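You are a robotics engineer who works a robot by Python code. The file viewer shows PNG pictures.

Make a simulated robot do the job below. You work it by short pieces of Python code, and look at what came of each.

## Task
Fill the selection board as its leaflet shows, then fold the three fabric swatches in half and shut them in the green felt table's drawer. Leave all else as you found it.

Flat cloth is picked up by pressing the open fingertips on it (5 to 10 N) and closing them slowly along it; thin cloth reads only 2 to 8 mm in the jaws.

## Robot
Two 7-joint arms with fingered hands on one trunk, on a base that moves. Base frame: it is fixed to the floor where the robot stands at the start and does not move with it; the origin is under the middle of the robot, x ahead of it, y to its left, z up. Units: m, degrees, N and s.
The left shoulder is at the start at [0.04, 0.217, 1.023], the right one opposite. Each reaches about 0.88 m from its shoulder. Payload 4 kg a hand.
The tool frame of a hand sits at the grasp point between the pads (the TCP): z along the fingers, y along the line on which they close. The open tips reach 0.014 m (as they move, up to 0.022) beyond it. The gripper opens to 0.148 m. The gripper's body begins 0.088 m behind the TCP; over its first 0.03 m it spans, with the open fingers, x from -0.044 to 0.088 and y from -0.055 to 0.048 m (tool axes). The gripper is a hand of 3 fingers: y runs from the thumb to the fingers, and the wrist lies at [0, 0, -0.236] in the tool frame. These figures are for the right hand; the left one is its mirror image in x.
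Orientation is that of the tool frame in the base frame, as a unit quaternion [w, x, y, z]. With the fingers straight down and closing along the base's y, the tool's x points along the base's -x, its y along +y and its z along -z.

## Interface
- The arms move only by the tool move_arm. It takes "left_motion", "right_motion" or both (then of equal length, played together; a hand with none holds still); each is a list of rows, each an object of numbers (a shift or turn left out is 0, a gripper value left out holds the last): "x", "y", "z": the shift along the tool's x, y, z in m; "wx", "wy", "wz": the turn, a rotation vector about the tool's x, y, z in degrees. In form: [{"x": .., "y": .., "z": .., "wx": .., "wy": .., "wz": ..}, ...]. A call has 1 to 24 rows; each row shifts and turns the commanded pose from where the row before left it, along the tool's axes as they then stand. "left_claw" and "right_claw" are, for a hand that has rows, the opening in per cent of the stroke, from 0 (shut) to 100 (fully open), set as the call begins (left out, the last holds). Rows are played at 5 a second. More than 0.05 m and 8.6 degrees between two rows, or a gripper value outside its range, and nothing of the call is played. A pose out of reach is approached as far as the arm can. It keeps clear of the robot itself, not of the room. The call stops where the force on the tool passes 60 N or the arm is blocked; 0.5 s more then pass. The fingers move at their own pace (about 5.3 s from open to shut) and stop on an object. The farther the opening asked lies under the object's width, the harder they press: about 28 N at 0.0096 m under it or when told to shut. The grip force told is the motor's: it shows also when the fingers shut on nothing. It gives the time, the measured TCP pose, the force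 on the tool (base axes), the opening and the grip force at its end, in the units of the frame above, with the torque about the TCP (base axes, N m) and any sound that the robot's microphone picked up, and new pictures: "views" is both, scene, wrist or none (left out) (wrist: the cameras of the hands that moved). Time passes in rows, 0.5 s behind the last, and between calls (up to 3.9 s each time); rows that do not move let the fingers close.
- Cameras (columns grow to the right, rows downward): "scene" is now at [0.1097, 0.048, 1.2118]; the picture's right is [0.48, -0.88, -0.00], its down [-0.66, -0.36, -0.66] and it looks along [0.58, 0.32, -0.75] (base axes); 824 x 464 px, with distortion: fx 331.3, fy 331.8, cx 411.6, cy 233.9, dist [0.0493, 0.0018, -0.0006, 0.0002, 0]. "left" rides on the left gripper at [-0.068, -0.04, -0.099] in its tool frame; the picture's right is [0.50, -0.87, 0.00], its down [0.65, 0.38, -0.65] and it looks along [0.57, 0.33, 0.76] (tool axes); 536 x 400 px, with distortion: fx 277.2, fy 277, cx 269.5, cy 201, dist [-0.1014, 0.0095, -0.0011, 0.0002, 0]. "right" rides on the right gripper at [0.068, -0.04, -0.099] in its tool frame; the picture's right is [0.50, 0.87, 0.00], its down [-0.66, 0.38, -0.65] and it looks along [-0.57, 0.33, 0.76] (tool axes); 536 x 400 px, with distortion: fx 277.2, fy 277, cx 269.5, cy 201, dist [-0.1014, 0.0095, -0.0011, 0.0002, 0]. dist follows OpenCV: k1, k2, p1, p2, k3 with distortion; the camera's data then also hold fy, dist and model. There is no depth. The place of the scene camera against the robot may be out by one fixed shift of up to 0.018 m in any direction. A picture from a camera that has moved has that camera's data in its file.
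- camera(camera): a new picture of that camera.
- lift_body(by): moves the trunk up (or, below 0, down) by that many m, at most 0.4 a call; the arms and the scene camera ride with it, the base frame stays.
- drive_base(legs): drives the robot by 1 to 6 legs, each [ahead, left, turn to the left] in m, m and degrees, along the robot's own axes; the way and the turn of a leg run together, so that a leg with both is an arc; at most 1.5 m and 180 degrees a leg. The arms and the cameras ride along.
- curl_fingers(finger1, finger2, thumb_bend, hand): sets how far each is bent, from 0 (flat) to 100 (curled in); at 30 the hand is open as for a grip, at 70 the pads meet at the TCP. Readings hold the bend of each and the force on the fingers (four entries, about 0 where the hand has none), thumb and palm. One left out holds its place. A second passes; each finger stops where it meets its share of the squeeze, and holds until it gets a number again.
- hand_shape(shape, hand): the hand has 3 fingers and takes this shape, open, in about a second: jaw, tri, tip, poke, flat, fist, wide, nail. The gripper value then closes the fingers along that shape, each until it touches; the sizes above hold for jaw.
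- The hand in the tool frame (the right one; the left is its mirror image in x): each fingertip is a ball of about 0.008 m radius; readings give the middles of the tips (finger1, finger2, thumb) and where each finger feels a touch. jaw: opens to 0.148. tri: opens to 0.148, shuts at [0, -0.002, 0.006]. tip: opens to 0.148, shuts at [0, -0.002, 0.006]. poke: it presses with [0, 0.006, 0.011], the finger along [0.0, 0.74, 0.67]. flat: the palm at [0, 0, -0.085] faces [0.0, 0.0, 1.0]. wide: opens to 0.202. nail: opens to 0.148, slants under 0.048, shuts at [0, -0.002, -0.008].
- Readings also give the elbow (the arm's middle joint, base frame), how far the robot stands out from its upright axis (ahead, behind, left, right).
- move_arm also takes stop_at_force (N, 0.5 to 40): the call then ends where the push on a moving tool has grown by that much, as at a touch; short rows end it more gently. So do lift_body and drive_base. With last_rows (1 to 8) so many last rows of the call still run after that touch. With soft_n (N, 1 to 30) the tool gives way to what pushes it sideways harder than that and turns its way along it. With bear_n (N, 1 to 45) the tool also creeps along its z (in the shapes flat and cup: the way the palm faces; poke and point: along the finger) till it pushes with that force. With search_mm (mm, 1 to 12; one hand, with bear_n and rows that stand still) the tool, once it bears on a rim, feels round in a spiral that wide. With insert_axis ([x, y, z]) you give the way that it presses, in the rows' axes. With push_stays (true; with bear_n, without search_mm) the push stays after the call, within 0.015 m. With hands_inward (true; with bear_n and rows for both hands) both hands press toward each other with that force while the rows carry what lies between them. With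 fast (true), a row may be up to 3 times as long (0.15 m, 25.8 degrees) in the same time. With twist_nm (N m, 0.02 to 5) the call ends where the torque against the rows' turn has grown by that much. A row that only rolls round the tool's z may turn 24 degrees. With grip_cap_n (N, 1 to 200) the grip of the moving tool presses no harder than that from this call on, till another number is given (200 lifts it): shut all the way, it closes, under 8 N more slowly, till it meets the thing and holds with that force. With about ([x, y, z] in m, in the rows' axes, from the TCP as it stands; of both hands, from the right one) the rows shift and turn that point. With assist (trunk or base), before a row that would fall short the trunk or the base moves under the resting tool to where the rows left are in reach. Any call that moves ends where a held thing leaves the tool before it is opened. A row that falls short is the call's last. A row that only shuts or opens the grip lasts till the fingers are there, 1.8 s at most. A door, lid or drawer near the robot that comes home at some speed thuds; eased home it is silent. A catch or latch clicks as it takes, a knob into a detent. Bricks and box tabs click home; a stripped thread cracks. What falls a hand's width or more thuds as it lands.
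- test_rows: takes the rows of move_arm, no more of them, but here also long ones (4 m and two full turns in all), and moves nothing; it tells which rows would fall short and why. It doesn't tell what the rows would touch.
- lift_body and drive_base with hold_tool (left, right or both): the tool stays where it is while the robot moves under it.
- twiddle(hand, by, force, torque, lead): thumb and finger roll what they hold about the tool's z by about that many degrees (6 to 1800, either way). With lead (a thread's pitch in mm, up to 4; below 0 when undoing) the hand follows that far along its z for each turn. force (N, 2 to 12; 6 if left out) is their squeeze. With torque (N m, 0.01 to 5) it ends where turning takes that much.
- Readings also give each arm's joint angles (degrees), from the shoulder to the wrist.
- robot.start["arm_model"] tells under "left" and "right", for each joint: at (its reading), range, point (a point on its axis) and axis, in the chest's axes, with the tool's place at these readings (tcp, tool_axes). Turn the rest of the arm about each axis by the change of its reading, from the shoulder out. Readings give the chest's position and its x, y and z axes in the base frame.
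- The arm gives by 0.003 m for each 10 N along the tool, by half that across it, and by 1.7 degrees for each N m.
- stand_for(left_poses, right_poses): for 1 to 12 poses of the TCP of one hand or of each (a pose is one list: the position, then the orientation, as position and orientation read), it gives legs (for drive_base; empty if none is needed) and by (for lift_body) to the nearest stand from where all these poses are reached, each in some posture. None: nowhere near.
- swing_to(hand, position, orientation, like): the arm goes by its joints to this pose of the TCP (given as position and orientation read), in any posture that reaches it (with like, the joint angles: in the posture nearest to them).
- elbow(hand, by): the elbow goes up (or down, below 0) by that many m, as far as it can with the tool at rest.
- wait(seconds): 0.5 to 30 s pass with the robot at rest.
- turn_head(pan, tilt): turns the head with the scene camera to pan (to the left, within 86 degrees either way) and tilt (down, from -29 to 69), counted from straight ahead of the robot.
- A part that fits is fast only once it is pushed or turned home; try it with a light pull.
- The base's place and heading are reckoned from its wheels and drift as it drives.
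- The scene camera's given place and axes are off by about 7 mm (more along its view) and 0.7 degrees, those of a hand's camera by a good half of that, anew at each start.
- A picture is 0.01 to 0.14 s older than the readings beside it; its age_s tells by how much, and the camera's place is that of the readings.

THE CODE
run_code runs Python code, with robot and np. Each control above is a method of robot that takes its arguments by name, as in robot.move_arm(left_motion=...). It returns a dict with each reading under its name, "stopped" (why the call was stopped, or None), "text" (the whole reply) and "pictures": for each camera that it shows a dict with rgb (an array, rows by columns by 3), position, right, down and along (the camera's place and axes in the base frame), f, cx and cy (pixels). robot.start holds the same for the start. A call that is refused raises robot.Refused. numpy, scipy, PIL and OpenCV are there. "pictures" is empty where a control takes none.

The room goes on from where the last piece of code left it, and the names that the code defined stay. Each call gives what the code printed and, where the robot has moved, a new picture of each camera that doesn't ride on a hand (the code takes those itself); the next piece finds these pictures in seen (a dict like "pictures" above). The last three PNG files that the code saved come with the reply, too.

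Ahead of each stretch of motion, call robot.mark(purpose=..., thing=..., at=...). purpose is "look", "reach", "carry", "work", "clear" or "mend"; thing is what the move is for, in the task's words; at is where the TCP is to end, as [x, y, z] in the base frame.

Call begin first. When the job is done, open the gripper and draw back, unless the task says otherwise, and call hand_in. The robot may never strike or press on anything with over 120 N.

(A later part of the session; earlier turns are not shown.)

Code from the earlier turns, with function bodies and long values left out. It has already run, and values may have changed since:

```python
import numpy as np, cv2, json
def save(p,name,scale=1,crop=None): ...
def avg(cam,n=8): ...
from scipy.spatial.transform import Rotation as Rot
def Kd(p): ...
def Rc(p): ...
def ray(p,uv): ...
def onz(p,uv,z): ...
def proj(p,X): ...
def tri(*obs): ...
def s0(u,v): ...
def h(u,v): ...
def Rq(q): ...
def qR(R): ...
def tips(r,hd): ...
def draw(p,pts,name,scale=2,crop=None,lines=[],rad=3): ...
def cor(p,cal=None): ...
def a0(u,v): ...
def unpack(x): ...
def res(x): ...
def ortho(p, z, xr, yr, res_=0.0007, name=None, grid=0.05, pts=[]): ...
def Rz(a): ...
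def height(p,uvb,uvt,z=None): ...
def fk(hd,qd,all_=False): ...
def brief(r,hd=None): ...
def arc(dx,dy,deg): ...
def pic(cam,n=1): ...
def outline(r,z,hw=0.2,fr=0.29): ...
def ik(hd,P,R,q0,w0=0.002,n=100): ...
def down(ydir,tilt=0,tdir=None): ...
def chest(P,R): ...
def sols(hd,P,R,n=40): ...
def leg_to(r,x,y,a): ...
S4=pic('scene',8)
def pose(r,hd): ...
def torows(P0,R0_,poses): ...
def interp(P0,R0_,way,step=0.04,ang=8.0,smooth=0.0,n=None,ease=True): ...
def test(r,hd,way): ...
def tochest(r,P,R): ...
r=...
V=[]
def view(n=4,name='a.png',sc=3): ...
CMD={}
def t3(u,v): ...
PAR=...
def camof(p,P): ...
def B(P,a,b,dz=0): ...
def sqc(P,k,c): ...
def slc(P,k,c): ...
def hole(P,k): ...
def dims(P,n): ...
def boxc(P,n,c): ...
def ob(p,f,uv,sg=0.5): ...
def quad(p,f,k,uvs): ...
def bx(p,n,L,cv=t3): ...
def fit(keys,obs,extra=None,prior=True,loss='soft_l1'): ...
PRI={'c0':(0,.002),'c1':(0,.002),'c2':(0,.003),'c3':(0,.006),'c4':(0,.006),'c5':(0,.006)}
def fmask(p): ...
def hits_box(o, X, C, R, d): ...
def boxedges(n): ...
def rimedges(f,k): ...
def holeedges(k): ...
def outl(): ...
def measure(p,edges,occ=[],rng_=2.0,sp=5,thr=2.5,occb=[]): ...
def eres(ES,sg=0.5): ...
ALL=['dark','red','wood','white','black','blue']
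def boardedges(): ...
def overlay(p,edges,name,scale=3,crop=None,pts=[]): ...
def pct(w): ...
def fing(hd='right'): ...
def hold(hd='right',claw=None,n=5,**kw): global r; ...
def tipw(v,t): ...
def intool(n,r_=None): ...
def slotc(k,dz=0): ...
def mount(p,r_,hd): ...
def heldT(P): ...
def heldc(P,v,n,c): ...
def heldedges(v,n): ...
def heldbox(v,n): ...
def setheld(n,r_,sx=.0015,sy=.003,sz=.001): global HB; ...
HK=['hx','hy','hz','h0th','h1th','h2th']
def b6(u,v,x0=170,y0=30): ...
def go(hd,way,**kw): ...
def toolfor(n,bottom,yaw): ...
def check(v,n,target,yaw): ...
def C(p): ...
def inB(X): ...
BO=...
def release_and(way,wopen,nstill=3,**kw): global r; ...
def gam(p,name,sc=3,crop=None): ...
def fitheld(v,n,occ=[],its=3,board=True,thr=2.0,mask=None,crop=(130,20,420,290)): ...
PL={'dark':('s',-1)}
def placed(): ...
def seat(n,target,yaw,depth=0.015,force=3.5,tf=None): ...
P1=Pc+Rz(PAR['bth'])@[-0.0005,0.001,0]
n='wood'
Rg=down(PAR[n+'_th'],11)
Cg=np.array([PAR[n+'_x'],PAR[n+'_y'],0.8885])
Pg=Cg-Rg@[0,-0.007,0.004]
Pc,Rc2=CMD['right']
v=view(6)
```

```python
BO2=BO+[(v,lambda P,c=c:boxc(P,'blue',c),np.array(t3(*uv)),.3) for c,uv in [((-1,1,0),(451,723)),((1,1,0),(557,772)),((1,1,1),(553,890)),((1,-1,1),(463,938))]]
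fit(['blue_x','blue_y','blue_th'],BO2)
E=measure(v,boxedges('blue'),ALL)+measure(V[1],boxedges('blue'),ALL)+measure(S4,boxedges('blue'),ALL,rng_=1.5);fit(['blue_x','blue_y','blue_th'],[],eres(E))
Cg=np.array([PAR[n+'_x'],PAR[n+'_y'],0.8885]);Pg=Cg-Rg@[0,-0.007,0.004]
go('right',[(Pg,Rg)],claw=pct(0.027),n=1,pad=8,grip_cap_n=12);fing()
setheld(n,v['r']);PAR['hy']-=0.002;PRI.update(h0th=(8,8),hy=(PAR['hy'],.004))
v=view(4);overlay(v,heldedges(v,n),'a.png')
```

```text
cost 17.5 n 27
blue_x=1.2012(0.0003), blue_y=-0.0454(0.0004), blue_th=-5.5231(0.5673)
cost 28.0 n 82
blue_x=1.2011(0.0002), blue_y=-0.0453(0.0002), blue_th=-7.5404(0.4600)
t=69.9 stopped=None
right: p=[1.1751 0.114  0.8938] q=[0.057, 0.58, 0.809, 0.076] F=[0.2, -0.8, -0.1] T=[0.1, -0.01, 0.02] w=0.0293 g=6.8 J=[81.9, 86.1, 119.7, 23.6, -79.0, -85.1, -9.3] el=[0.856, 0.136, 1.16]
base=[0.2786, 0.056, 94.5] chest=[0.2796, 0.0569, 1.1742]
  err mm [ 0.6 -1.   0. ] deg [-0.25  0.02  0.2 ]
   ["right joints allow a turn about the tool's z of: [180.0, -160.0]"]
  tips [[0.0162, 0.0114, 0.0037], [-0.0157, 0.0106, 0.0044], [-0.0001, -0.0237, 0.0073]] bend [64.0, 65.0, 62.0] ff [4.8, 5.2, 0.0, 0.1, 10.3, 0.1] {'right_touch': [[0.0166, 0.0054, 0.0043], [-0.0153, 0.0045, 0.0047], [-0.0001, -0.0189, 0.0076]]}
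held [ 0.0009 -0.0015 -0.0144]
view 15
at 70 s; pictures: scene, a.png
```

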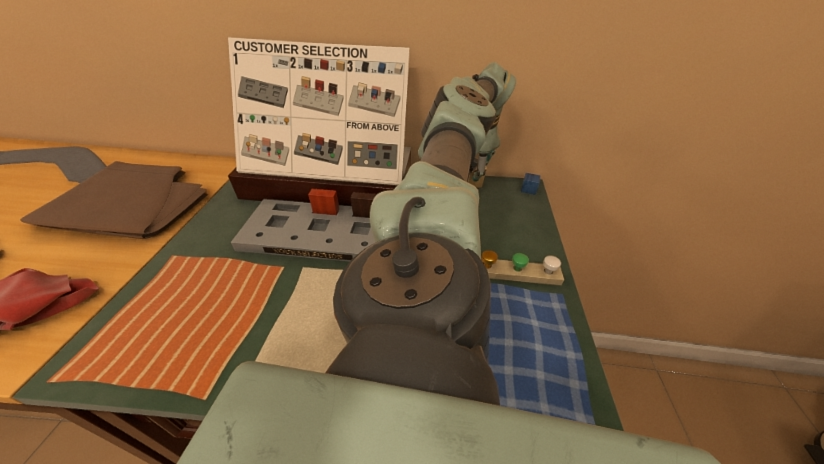

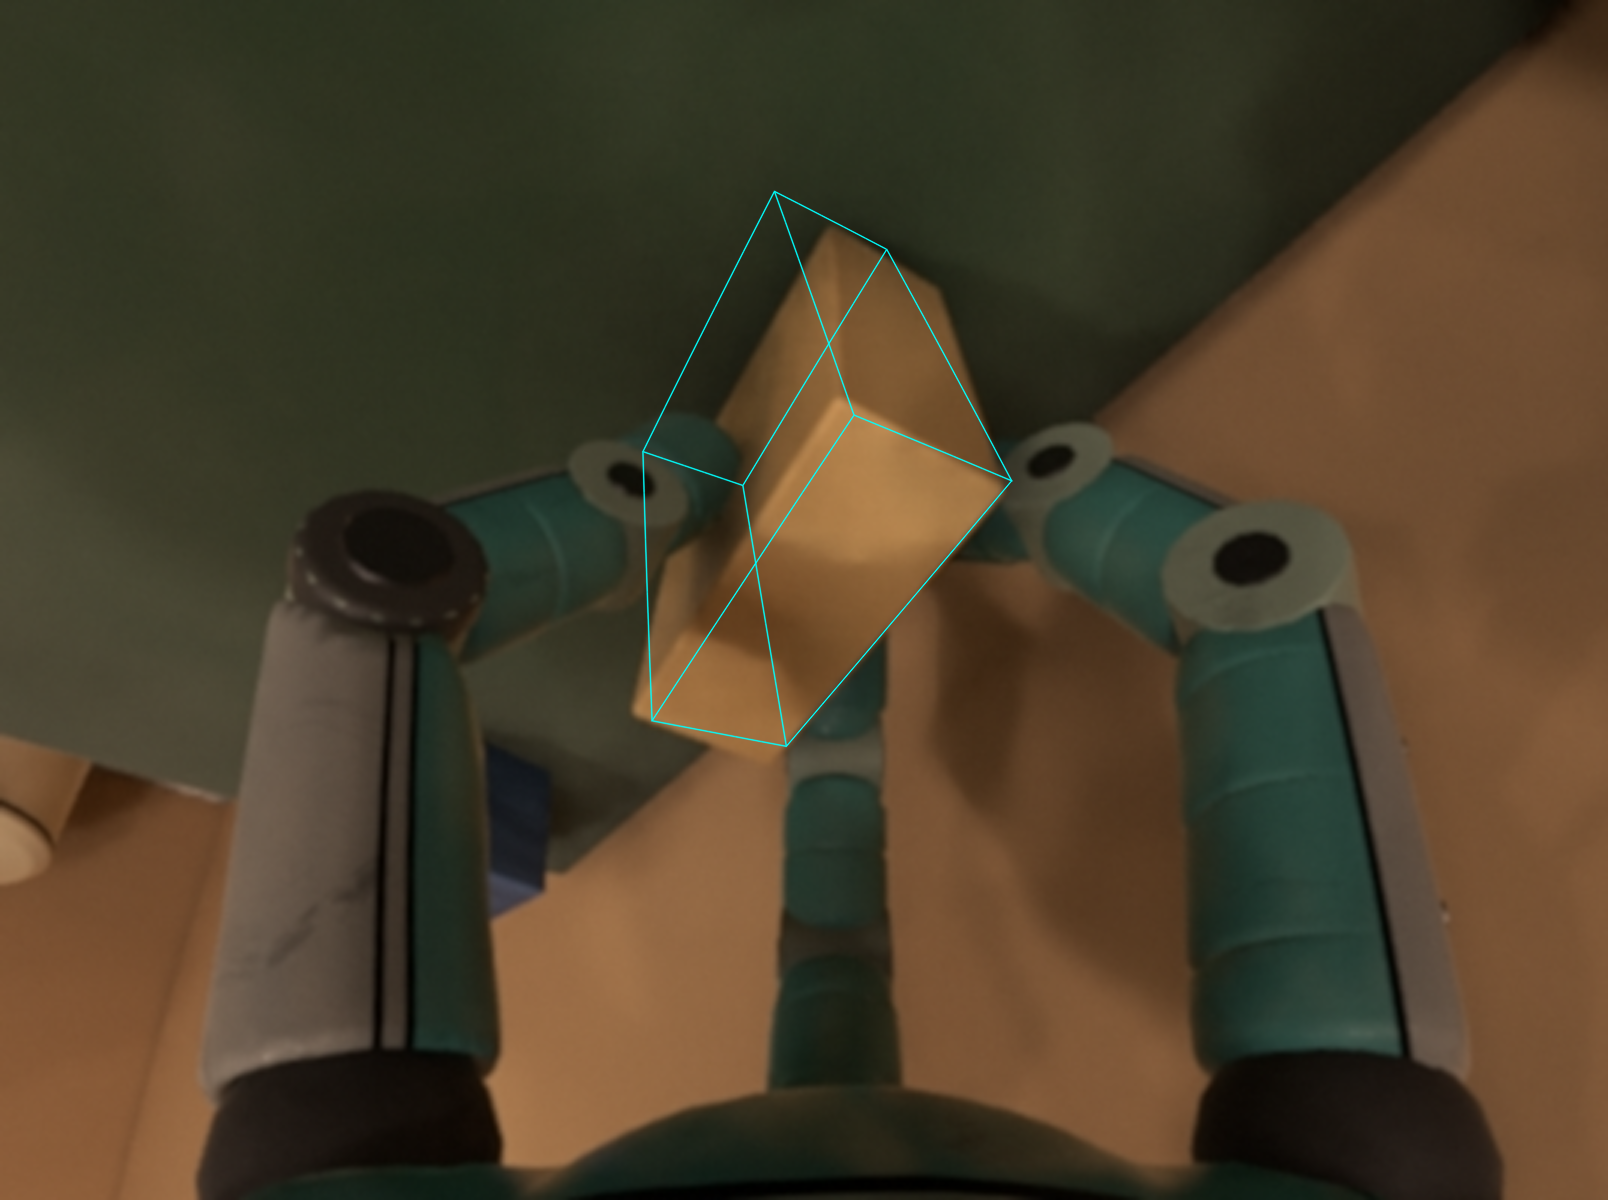

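```python
def cornerfit(v,n,L,cv=t3):
    O=[(v,lambda P,c=c:heldc(P,v,n,c),np.array(cv(*uv)),1.) for c,uv in L];return fit(HK,O)
PRI.update(h0th=(-11,8))
cornerfit(v,n,[((-1,1,1),(838,397)),((1,1,1),(1005,480)),((1,-1,1),(770,762)),((-1,-1,1),(632,713)),((-1,1,0),(830,225)),((1,1,0),(938,288))])
Ph,Rp=toolfor(n,slotc(1,0.012),PAR['bth']);print(Ph,np.degrees(Rot.from_matrix(Rp@down(PAR['bth']).T).as_rotvec()))
way=[(Pg+[-0.012,0,0.055],Rg),([1.05,0.09,0.975],down(16,7)),([0.955,0.18,0.992],down(12,3)),([0.925,0.40,0.992],Rp),(Ph+[0,-0.005,0.055],Rp),(Ph,Rp)]
o=test(r,'right',way)
if 'every row' in o['text']:
    robot.mark(purpose="carry",thing="light wood slab",at=(Ph-[0,0,0.027]).tolist())
    go('right',way,step=0.038,smooth=0.02);fing()
    v=view(6);fitheld(v,n);check(v,n,slotc(1),PAR['bth'])
```

```text
cost 3.7 n 24
hx=0.0013(0.0004), hy=-0.0060(0.0003), hz=-0.0159(0.0007), h0th=-11.4801(0.4264), h1th=-1.2336(0.4303), h2th=0.6535(0.4624)
[0.9259 0.544  0.9305] [0.8477 0.6974 0.5703]
every row is in reach
right fingertips at the last pose, as now bent (base frame): [[0.936, 0.563, 0.928], [0.94, 0.532, 0.928], [0.903, 0.542, 0.925]]
t=74.5 stopped=None
right: p=[0.9258 0.5435 0.9307] q=[-0.008, 0.655, 0.755, 0.001] F=[0.1, -0.6, -0.1] T=[0.07, -0.01, 0.0] w=0.0293 g=7.1 J=[92.4, 29.0, 95.7, 49.9, -62.1, -104.5, 40.6] el=[0.67, 0.431, 1.185]
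base=[0.2786, 0.056, 94.5] chest=[0.2781, 0.0591, 1.174]
  err mm [-0.1 -0.5  0.2] deg [-0.16 -0.08 -0.01]
   ["right joints allow a turn about the tool's z of: [130.0, -280.0]"]
  tips [[0.0162, 0.0114, 0.0037], [-0.0163, 0.0113, 0.0044], [-0.0001, -0.0237, 0.0073]] bend [64.0, 65.0, 62.0] ff [5.4, 5.0, 0.0, 0.0, 10.4, 0.0] {'right_touch': [[0.0165, 0.0051, 0.0042], [-0.0167, 0.0053, 0.0049], [-0.0002, -0.0193, 0.0066]]}
view 16
cost 13.2 n 84
hx=0.0021(0.0001), hy=-0.0063(0.0001), hz=-0.0178(0.0001), h0th=-11.2828(0.1118), h1th=-1.6102(0.0831), h2th=0.7650(0.1862)
cost 16.8 n 114
bx=0.8818(0.0001), by=0.4382(0.0001), bth=7.6721(0.0559)
bottom-target (a,b,z) mm [-0.5 -0.2 14. ] rot [-0.5  0.1 -0.3]
at 75 s; pictures: scene, a.png
```

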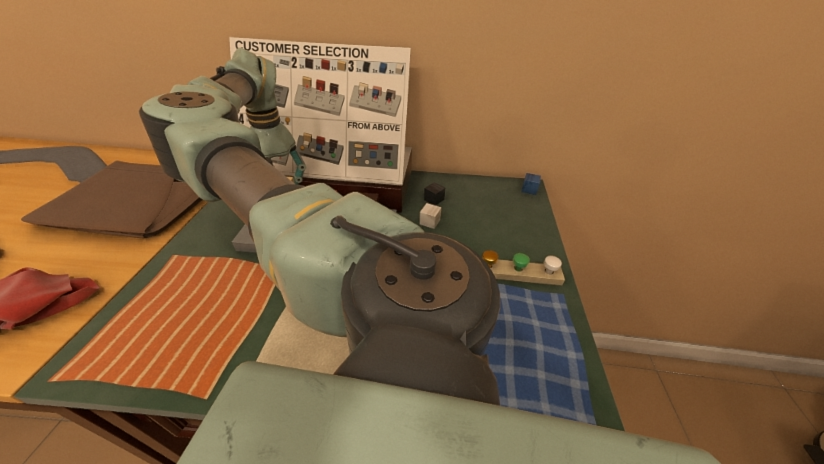

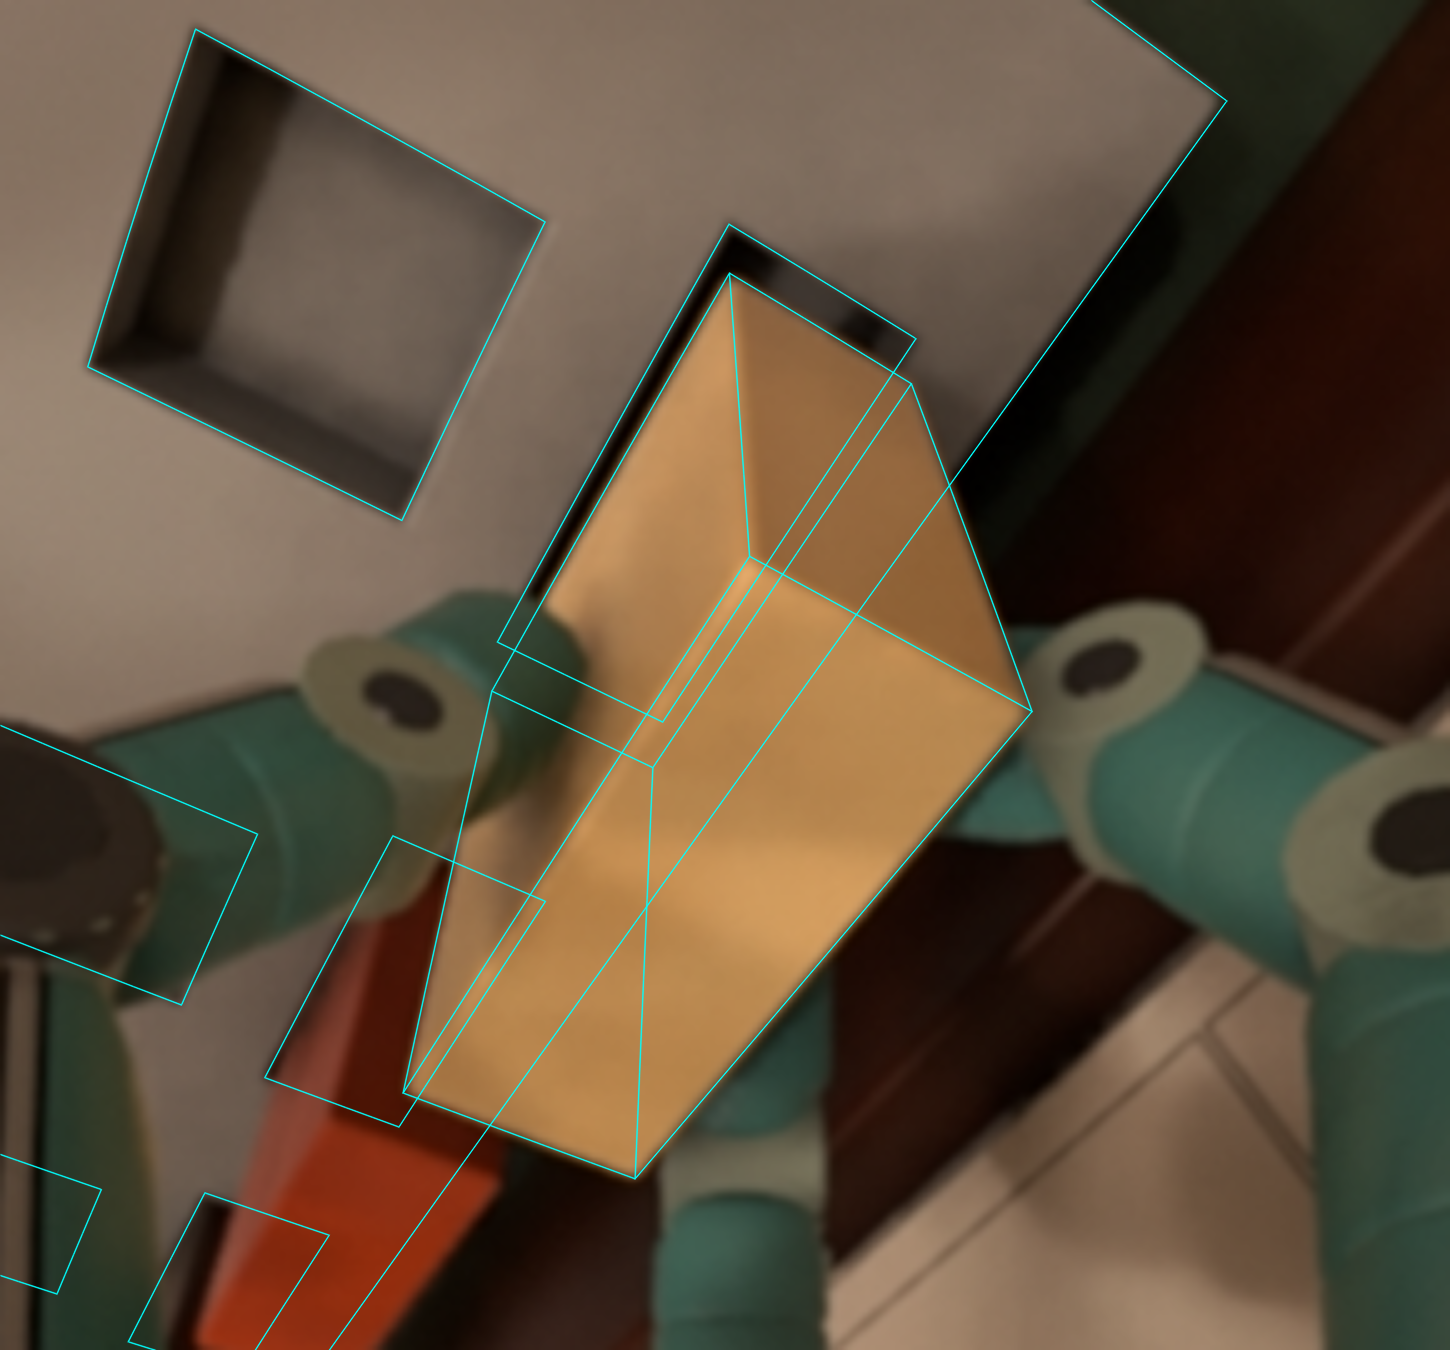

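```python
seat(n,slotc(1)+Rz(PAR['bth'])@[-0.0005,0.0007,0],PAR['bth'])
v=view(4);check(v,n,slotc(1),PAR['bth']);gam(v,'a.png',3)
```

```text
t=77.0 stopped=stopped in row 9 (right hand): the force on the tool changed by as much as was asked; the commanded pose now lies on the row's line, as far along as the tool got
right: p=[0.9253 0.5438 0.9022] q=[-0.011, 0.652, 0.758, 0.003] F=[-0.7, -0.5, -0.4] T=[0.0, -0.05, 0.0] w=0.0302 g=7.3 J=[89.0, 29.0, 97.1, 49.8, -60.3, -102.3, 38.8] el=[0.67, 0.431, 1.166]
base=[0.2786, 0.056, 94.5] chest=[0.2784, 0.0593, 1.174]
  err mm [-0.4 -0.5  4.5] deg [-0.14  0.17  0.21]
   ["right joints allow a turn about the tool's z of: [130.0, -270.0]", "stopped in row 9 (right hand): the force on the tool changed by as much as was asked; the commanded pose now lies on the row's line, as far along as the tool got"]
  tips [[0.0162, 0.0114, 0.0037], [-0.0163, 0.0113, 0.0044], [-0.0005, -0.023, 0.0059]] bend [64.0, 65.0, 62.0] ff [5.3, 5.0, 0.1, 0.0, 10.5, 0.1] {'right_touch': [[0.0157, 0.0048, 0.0049], [-0.0157, 0.0052, 0.0038], [-0.0005, -0.0191, 0.0057]]}
view 17
bottom-target (a,b,z) mm [ -1.    0.5 -14.5] rot [-0.1  0.2  0.2]
at 77 s; pictures: scene, a.png
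```

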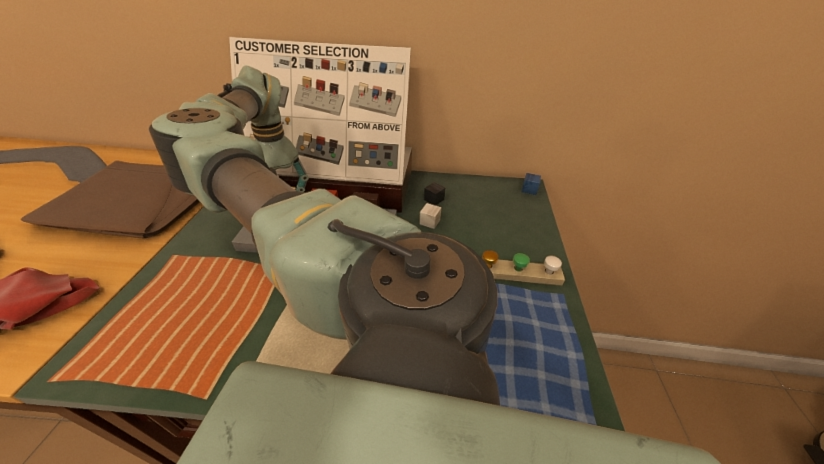

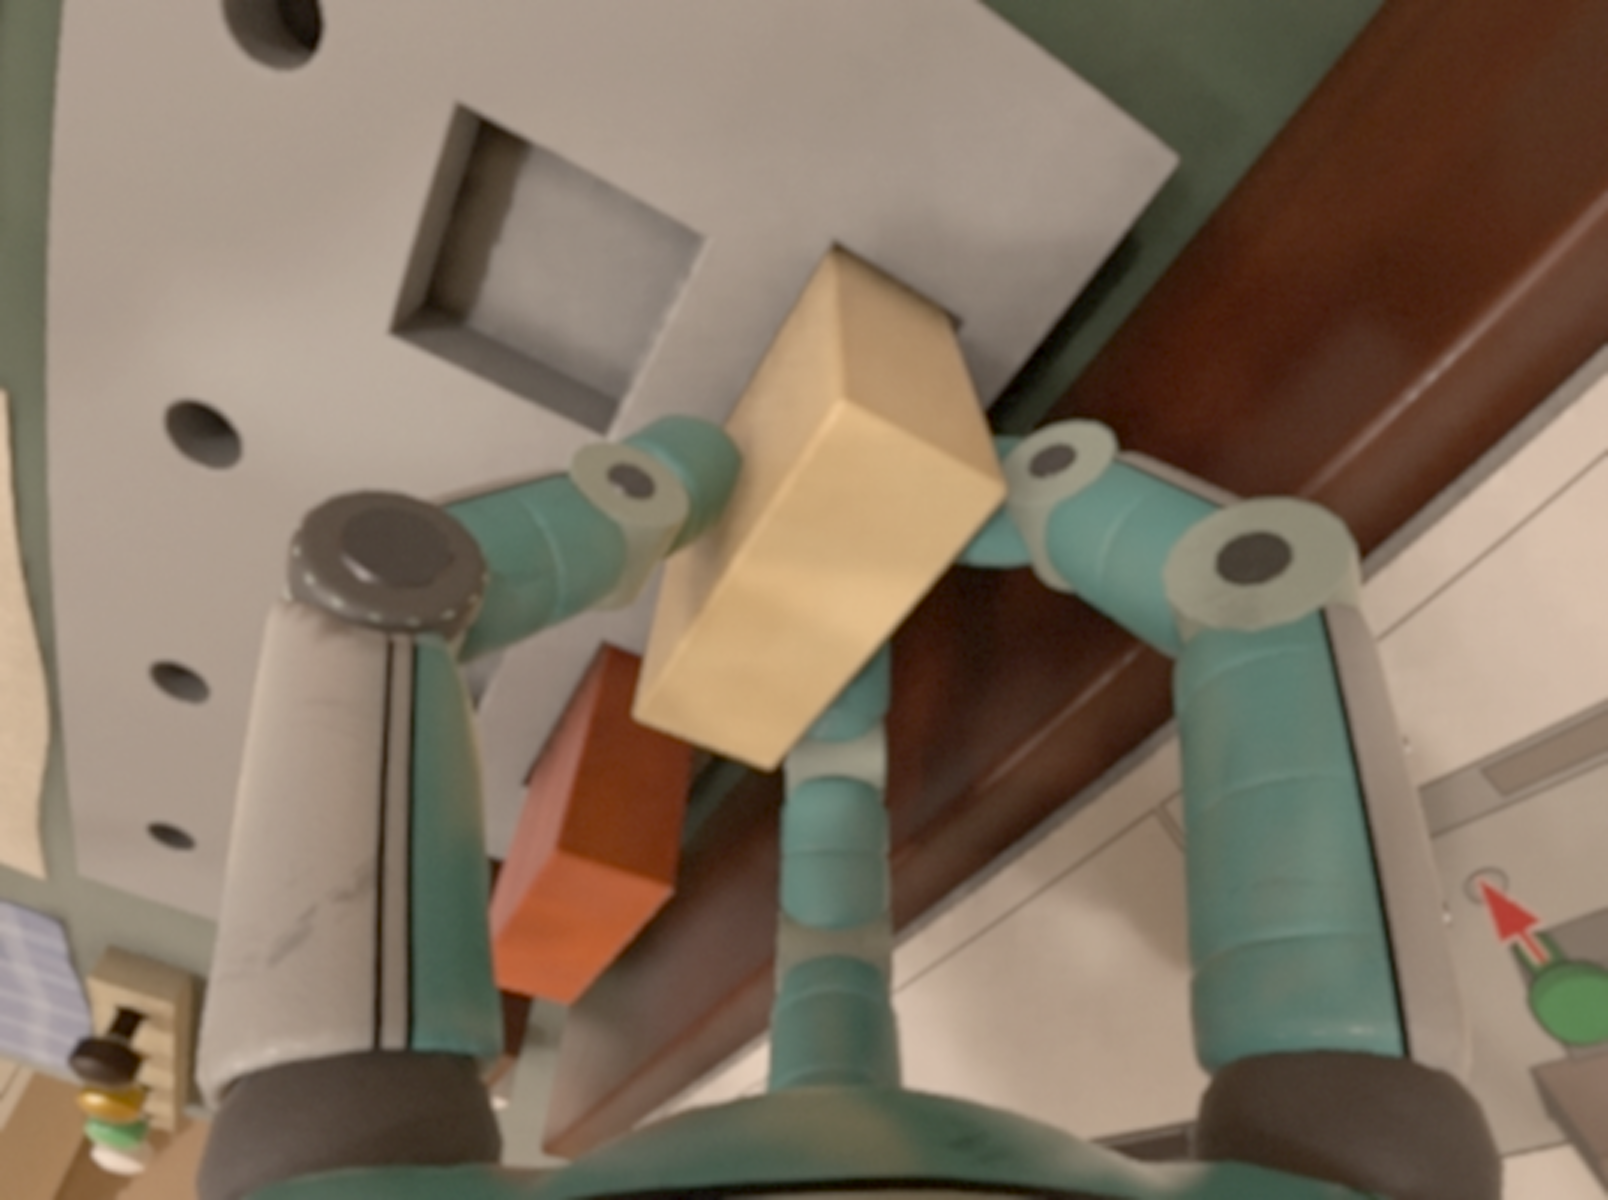

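```python
PL['wood']=('s',1)
def toolray(v,uv):
    o,d=ray(C(v),uv);P,R=pose(v['r'],'right');return R.T@(o-P),R.T@d
e1=np.array([.866,.5,0]);n1=np.array([.5,-.866,0]);et=np.array([0,-1.,0]);nt=np.array([1.,0,0])
for vi,L in ((3,[(1462,534),(1400,328),(228,537),(265,330)]),(4,[(1390,536),(1197,396),(265,531),(512,436)]),(17,[(1254,558),(1052,460),(397,547),(632,481)])):
    for w in (0.009,0.011):
        out=[]
        for j,uv in enumerate(L):
            o,d=toolray(V[vi],t3(*uv));e,nn=(e1,n1) if j<2 else (et,nt)
            X=o+d*(w-o@nn)/(d@nn);out.append((round(X@e,4),round(X[2],4)))
        print(vi,w,np.array(out).tolist())
# width of finger 2 as seen
for vi,y,xl,xr,rr_,zz in ((4,760,781,874,.0425,.0),(4,915,780,876,.052,-.02),(4,1060,770,890,.06,-.045)):
    o,d=toolray(V[vi],t3(xl,y));o,d2=toolray(V[vi],t3(xr,y));X=np.array([-.866*rr_,.5*rr_,zz]);print(np.linalg.norm(X-o)*np.linalg.norm(d-d2))
```

```text
3 0.009 [[0.0649, -0.0472], [0.0756, -0.0171], [0.064, -0.0463], [0.0759, -0.0164]]
3 0.011 [[0.064, -0.049], [0.0743, -0.0199], [0.0632, -0.0482], [0.0747, -0.0193]]
4 0.009 [[0.0603, -0.0445], [0.0543, -0.0131], [0.062, -0.0441], [0.0476, -0.0158]]
4 0.011 [[0.0596, -0.0464], [0.0538, -0.016], [0.0612, -0.046], [0.0474, -0.0187]]
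17 0.009 [[0.049, -0.0413], [0.0357, -0.0134], [0.0516, -0.0407], [0.0329, -0.0154]]
17 0.011 [[0.0486, -0.0433], [0.0358, -0.0163], [0.0512, -0.0428], [0.0332, -0.0184]]
0.017266097772487315
0.016721627540488164
0.019269240172680693
at 77 s; pictures: none, as the robot has not moved
```

```python
zt=PAR['zt']
print('stand FR bottom',inB(onz(C(V[1]),t3(1058,628),zt)),inB(onz(C(S4),h(824,343),zt)),inB(onz(C(S4),h(805,420),zt)))
for nm,obs in dict(standTop=[(V[1],t3(1105,783)),(V[10],t3(661,975)),(S4,h(806,373))],leafBR=[(S4,h(808,368)),(V[1],t3(1141,803)),(V[10],t3(690,1005))]).items():
    X,e=tri(*[(C(p),uv) for p,uv in obs]);print(nm,X,inB(X),e)
print('cube',inB([PAR['black_x'],PAR['black_y'],zt]))
print('wall',inB(onz(C(V[14]),t3(1400,170),zt)),inB(onz(C(V[14]),t3(562,872),zt)))
for tilt in (0,8):
    Rg=down(PAR['black_th']+90,tilt);Pg=np.array([PAR['black_x'],PAR['black_y'],0.8725])
    q,e=ik('right',*tochest(r,Pg,Rg),[88,65,100,55,-60,-95,-50]);_,_,pp,aa=fk('right',q,True);Cc=np.array(r['chest axes']).T
    W=Cc@pp[5]+r['chest position'];a6=Cc@aa[5];a6*=np.sign(a6[2])
    print(q.round(),e,'wrist',inB(W),'axis6',Rz(PAR['bth']).T@a6,'elbow',inB(Cc@pp[3]+r['chest position']),'knuckle',inB(Pg+Rg@[.866*.061,.5*.061,-.045]))
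S5=pic('scene',4);save(S5,'a.png',6,(140,60,440,260))
```

```text
stand FR bottom [ 0.1025 -0.1778 -0.0268] [ 0.3037 -0.1825 -0.0268] [ 0.1129 -0.1796 -0.0268]
standTop [1.01   0.2728 0.9118] [ 0.105  -0.1811  0.0465] [0.0021, 0.0028, 0.0048]
leafBR [1.0217 0.2725 0.9155] [ 0.1166 -0.1829  0.0502] [0.0015, 0.0006, 0.001]
cube [ 0.1688 -0.2591 -0.0268]
wall [ 0.3148 -0.2519 -0.0268] [ 0.308  -0.5637 -0.0268]
[ 84.  62. 104.  54. -63. -97. -54.] 7.179294765380232e-07 wrist [ 0.1688 -0.2592  0.2428] axis6 [0.0044 0.8659 0.5002] elbow [-0.0843 -0.1484  0.2846] knuckle [ 0.1442 -0.2033  0.0522]
[ 86.  62. 105.  63. -57. -95. -64.] 2.8660258444482425e-06 wrist [ 0.1494 -0.2857  0.2405] axis6 [0.1094 0.7897 0.6037] elbow [-0.0857 -0.1434  0.2912] knuckle [ 0.1403 -0.2086  0.056 ]
at 77 s; pictures: a.png
```

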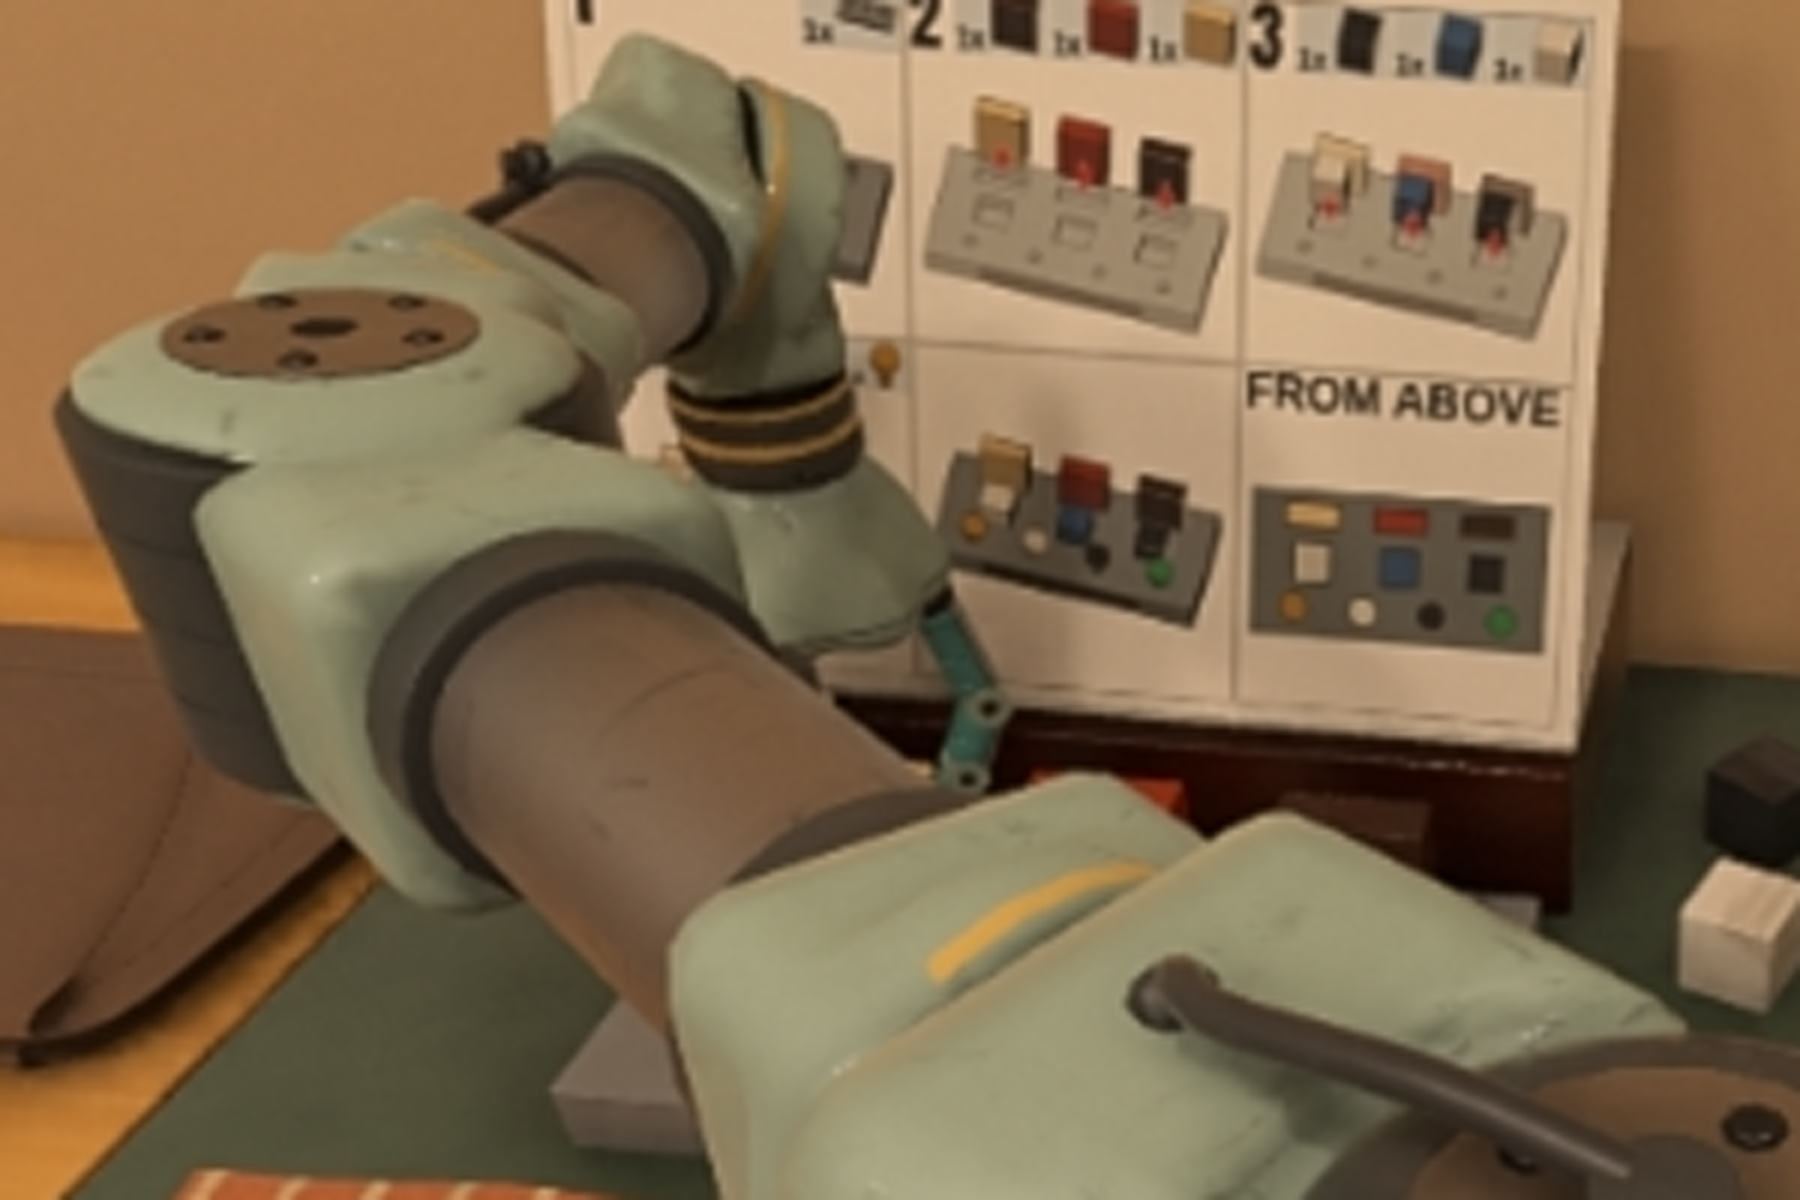

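```python
def handpts(w,hd='right'):
    rt=0.008+w/2;rk=np.interp(rt,[.008,.024,.0425,.082],[.042,.051,.061,.065]);rd=np.interp(rt,[.008,.024,.0425,.082],[.022,.036,.054,.076])
    S=[]
    for e in ([.866,.5],[-.866,.5],[0,-1]):
        ch=[(rt,.006,.0085),(rd,-.016,.0095),(rk,-.046,.012),(.04,-.09,.012)]
        for a,b in zip(ch[:-1],ch[1:]):
            for t in (0,.33,.66): x=np.array(a)*(1-t)+np.array(b)*t;S.append([e[0]*x[0],e[1]*x[0],x[1],x[2]])
    S+=[[0,0,-.115,.052],[0,0,-.15,.045],[0,0,-.19,.045],[0,0,-.236,.055],[.076,-.044,-.108,.022],[.06,-.035,-.135,.015]]
    S=np.array(S)
    if hd=='left': S[:,0]*=-1
    return S
def sdbox(X,C,R,d):
    L=(X-C)@R-[0,0,d[2]/2];q=np.abs(L)-np.array(d)/2
    return np.linalg.norm(np.maximum(q,0),axis=1)+np.minimum(q.max(1),0)
ONT=['white','black','blue']
def obstacles(skip=()):
    Rb=Rz(PAR['bth']);Ob={'stand':(B(PAR,.204,.035,-.0268),Rb,(.204,.43,.074)),'wall':(B(PAR,.37,0,-.03),Rb,(.1,3,1)),'board':(B(PAR,0,0,-.0268),Rb,(.16,.34,.0268)),'table':(B(PAR,0,0,-.1268),Rb,(1,2,.1))}
    Ob['leaflet']=(B(PAR,.116,.03,.047)+Rb@[.04,0,-.02],Rb@Rot.from_euler('y',31,degrees=True).as_matrix(),(.095,.43,.31))
    for m,(t,k) in PL.items():
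        Ob[m]=((slotc(k,-.015) if t=='s' else B(PAR,0,k*PAR['sp'],-.015)),Rb,dims(PAR,m))
    for m in ONT: Ob[m+'_t']=(np.array([PAR[m+'_x'],PAR[m+'_y'],PAR['zt']]),Rz(PAR[m+'_th']),dims(PAR,m))
    Ob.update(XO)
    return {k:v for k,v in Ob.items() if k not in skip}
XO={}
def clear(way,w,smooth=0.02,extra=None,skip=(),frm=None,step=0.04,lim=0.03):
    ps=interp(*(frm or CMD['right']),way,step,8,smooth,n=60);S=handpts(w)
    if extra is not None: S=np.vstack([S,extra])
    out={}
    for k,b in obstacles(skip).items():
        D=np.array([sdbox(P+S[:,:3]@R.T,*b)-S[:,3] for P,R in ps]);i,j=np.unravel_index(D.argmin(),D.shape)
        if D.min()<lim: out[k]=(round(D.min()*1000,1),int(i),int(j))
    print('clearance mm',out);return min([v[0] for v in out.values()]+[99])
n='black';PAR['black_th']+=90
Rg=down(PAR[n+'_th'],6);Pg=np.array([PAR[n+'_x'],PAR[n+'_y'],0.8673])-Rg@[0,0.002,0.006]
Pc,Rc2=CMD['right'];up=(Pc+[0,0,0.05],Rc2)
way=[([0.92,0.48,0.958],down(10)),([0.955,0.23,0.955],down(35,3)),([1.04,0.16,0.93],down(55,6)),(Pg+[-0.002,-0.006,0.035],Rg),(Pg,Rg)]
print(Pg);c1=clear([up],0.068);c2=clear(way,0.068,frm=up,smooth=0.015);o=test(r,'right',[up]+way)
```

```text
[1.0824 0.2016 0.8731]
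clearance mm {'stand': (np.float64(8.2), 0, 12), 'board': (np.float64(22.2), 0, 9), 'leaflet': (np.float64(20.5), 0, 13), 'red': (np.float64(21.8), 0, 13), 'wood': (np.float64(7.6), 7, 0)}
clearance mm {'stand': (np.float64(19.1), 59, 6), 'table': (np.float64(15.7), 59, 18), 'leaflet': (np.float64(12.7), 59, 6), 'dark': (np.float64(22.5), 30, 0), 'red': (np.float64(22.0), 3, 9), 'wood': (np.float64(22.1), 1, 0), 'black_t': (np.float64(7.6), 58, 0)}
every row is in reach
right fingertips at the last pose, as now bent (base frame): [[1.073, 0.218, 0.87], [1.101, 0.203, 0.87], [1.071, 0.18, 0.864]]
at 77 s; pictures: scene
```

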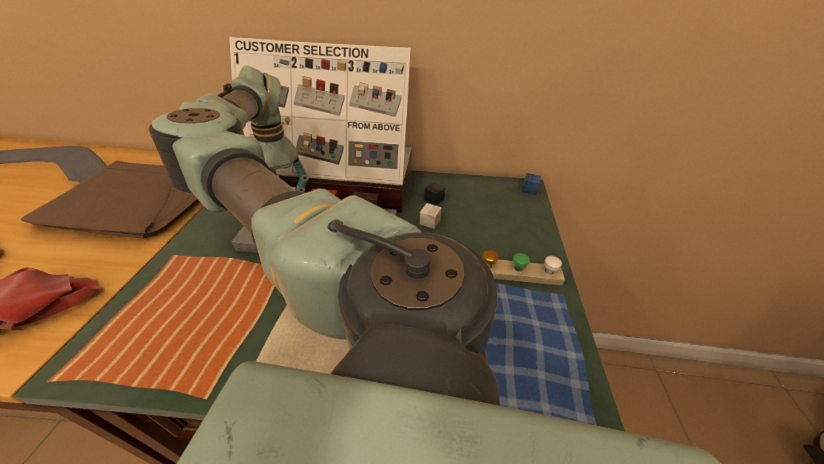

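```python
robot.mark(purpose="clear",thing="light wood slab",at=up[0].tolist())
release_and([up],0.068,nstill=4,step=0.025)
robot.mark(purpose="reach",thing="black cube",at=Pg.tolist())
go('right',way,step=0.035,smooth=0.015)
v=view(10);v['mask']=V[4]['mask']
for it in range(2):
    E=measure(v,boxedges(n),[n],rng_=4-2*it,thr=1.2);fit([n+'_x',n+'_y',n+'_th'],[],eres(E))
print(intool(n))
def gp(p):
    q=dict(p);q['rgb']=(255*(p['rgb'].astype(float)/255)**0.55).astype(np.uint8);return q
overlay(gp(v),boxedges(n),'a.png',pts=tips(r,'right'))
```

```text
6 rows
t=79.9 stopped=None
right: p=[0.9251 0.5441 0.9521] q=[-0.011, 0.652, 0.758, 0.004] F=[0.5, 0.0, -1.2] T=[-0.01, 0.1, 0.0] w=0.0669 g=0.0 J=[94.8, 28.8, 94.3, 50.3, -62.2, -106.6, 40.9] el=[0.669, 0.431, 1.198]
base=[0.2786, 0.056, 94.5] chest=[0.2783, 0.0592, 1.174]
  err mm [-0.6 -0.2 -0.1] deg [-0.06  0.09  0.21]
t=83.6 stopped=None
right: p=[1.0822 0.2006 0.874 ] q=[0.011, 0.247, 0.968, 0.05] F=[0.2, 0.1, -0.4] T=[-0.01, 0.02, -0.01] w=0.0671 g=0.1 J=[73.6, 60.8, 102.6, 60.8, -42.3, -106.6, -56.0] el=[0.812, 0.281, 1.125]
base=[0.2786, 0.056, 94.5] chest=[0.2792, 0.0575, 1.174]
  err mm [-0.2 -1.   0.9] deg [-0.03  0.24 -0.08]
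   ["right joints allow a turn about the tool's z of: [240.0, -190.0]"]
view 18
cost 95.4 n 68
black_x=1.0854(0.0001), black_y=0.2046(0.0001), black_th=60.8459(0.3033)
cost 21.9 n 58
black_x=1.0857(0.0001), black_y=0.2049(0.0001), black_th=60.9278(0.2326)
(array([-0.001 ,  0.0058, -0.0023]), np.float64(-0.433237469222135))
at 84 s; pictures: scene, a.png
```

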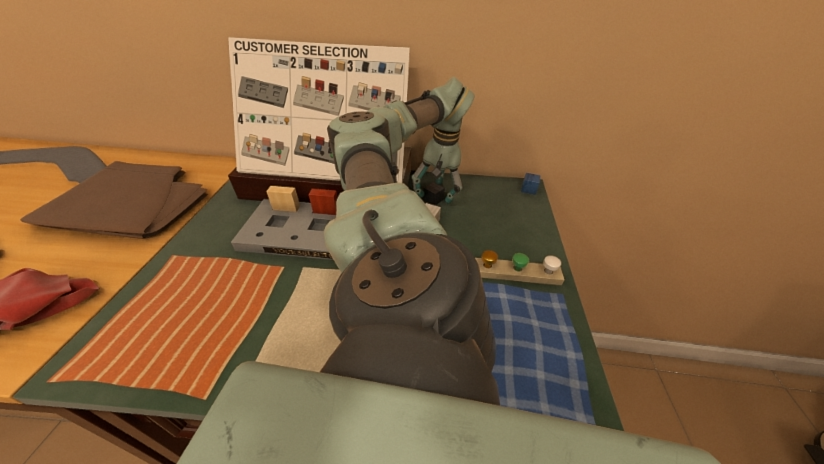

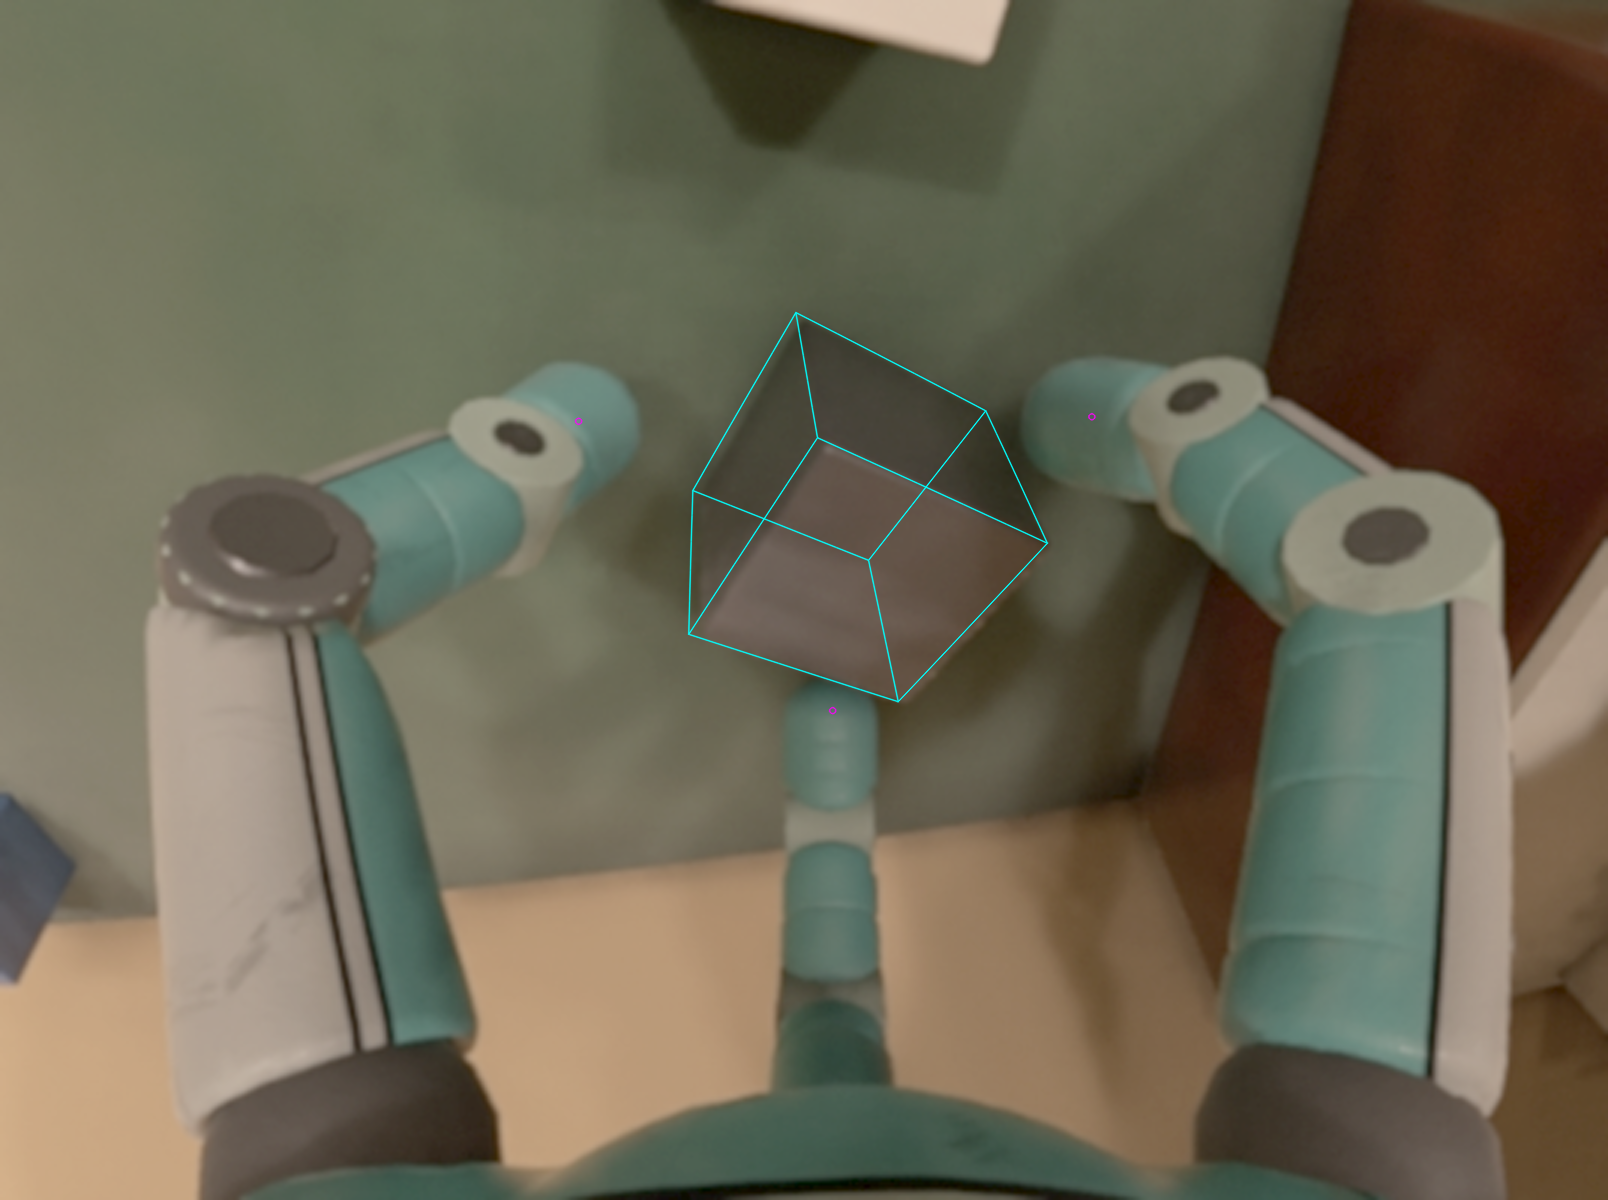

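```python
for it in range(2):
    E=measure(gp(v),boxedges(n),[n],rng_=3,thr=1.2)+measure(gp(V[2]),boxedges(n),[n],rng_=2,thr=1.2);fit([n+'_x',n+'_y',n+'_th','cube_a','cube_h'],[],eres(E))
print(intool(n))
Pm,Rm=pose(r,'right');Pg2=np.array([PAR[n+'_x'],PAR[n+'_y'],0.8673])-Rg@[0,0.002,0.006]
Pg=Pg2+(CMD['right'][0]-Pm)*.6
go('right',[(Pg,Rg)],claw=pct(0.034),n=2,pad=7,grip_cap_n=12);fing()
setheld(n,r);PRI.update(h0th=(0,6))
v=view(8);overlay(gp(v),heldedges(v,n),'a.png',pts=tips(r,'right'))
```

```text
cost 98.7 n 100
black_x=1.0864(0.0002), black_y=0.2060(0.0001), black_th=61.6054(0.1912), cube_a=0.0400(0.0002), cube_h=0.0382(0.0002)
cost 104.1 n 133
black_x=1.0861(0.0001), black_y=0.2062(0.0001), black_th=61.7264(0.1823), cube_a=0.0397(0.0001), cube_h=0.0385(0.0002)
(array([-0.0008,  0.007 , -0.0023]), np.float64(0.36537087576705574))
t=85.5 stopped=None
right: p=[1.0848 0.203  0.872 ] q=[0.011, 0.247, 0.968, 0.05] F=[0.2, 0.0, -0.5] T=[0.0, 0.04, 0.0] w=0.0418 g=11.9 J=[73.2, 61.0, 103.0, 59.7, -42.5, -106.1, -55.4] el=[0.813, 0.279, 1.125]
base=[0.2786, 0.056, 94.5] chest=[0.2794, 0.0577, 1.174]
  err mm [-0.2 -1.5 -0.5] deg [-0.03  0.24 -0.08]
   ["right joints allow a turn about the tool's z of: [230.0, -180.0]"]
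  tips [[0.025, 0.0132, 0.0053], [-0.0259, 0.0132, 0.0045], [0.0002, -0.0246, 0.0049]] bend [59.0, 59.0, 59.0] ff [9.2, 8.9, 0.1, 0.0, 7.3, 0.0] {'right_touch': [[0.02, 0.0131, 0.0046], [-0.0205, 0.0127, 0.0053], [0.0013, -0.0203, 0.0053]]}
held [ 0.0004  0.0039 -0.0046]
view 19
at 86 s; pictures: scene, a.png
```

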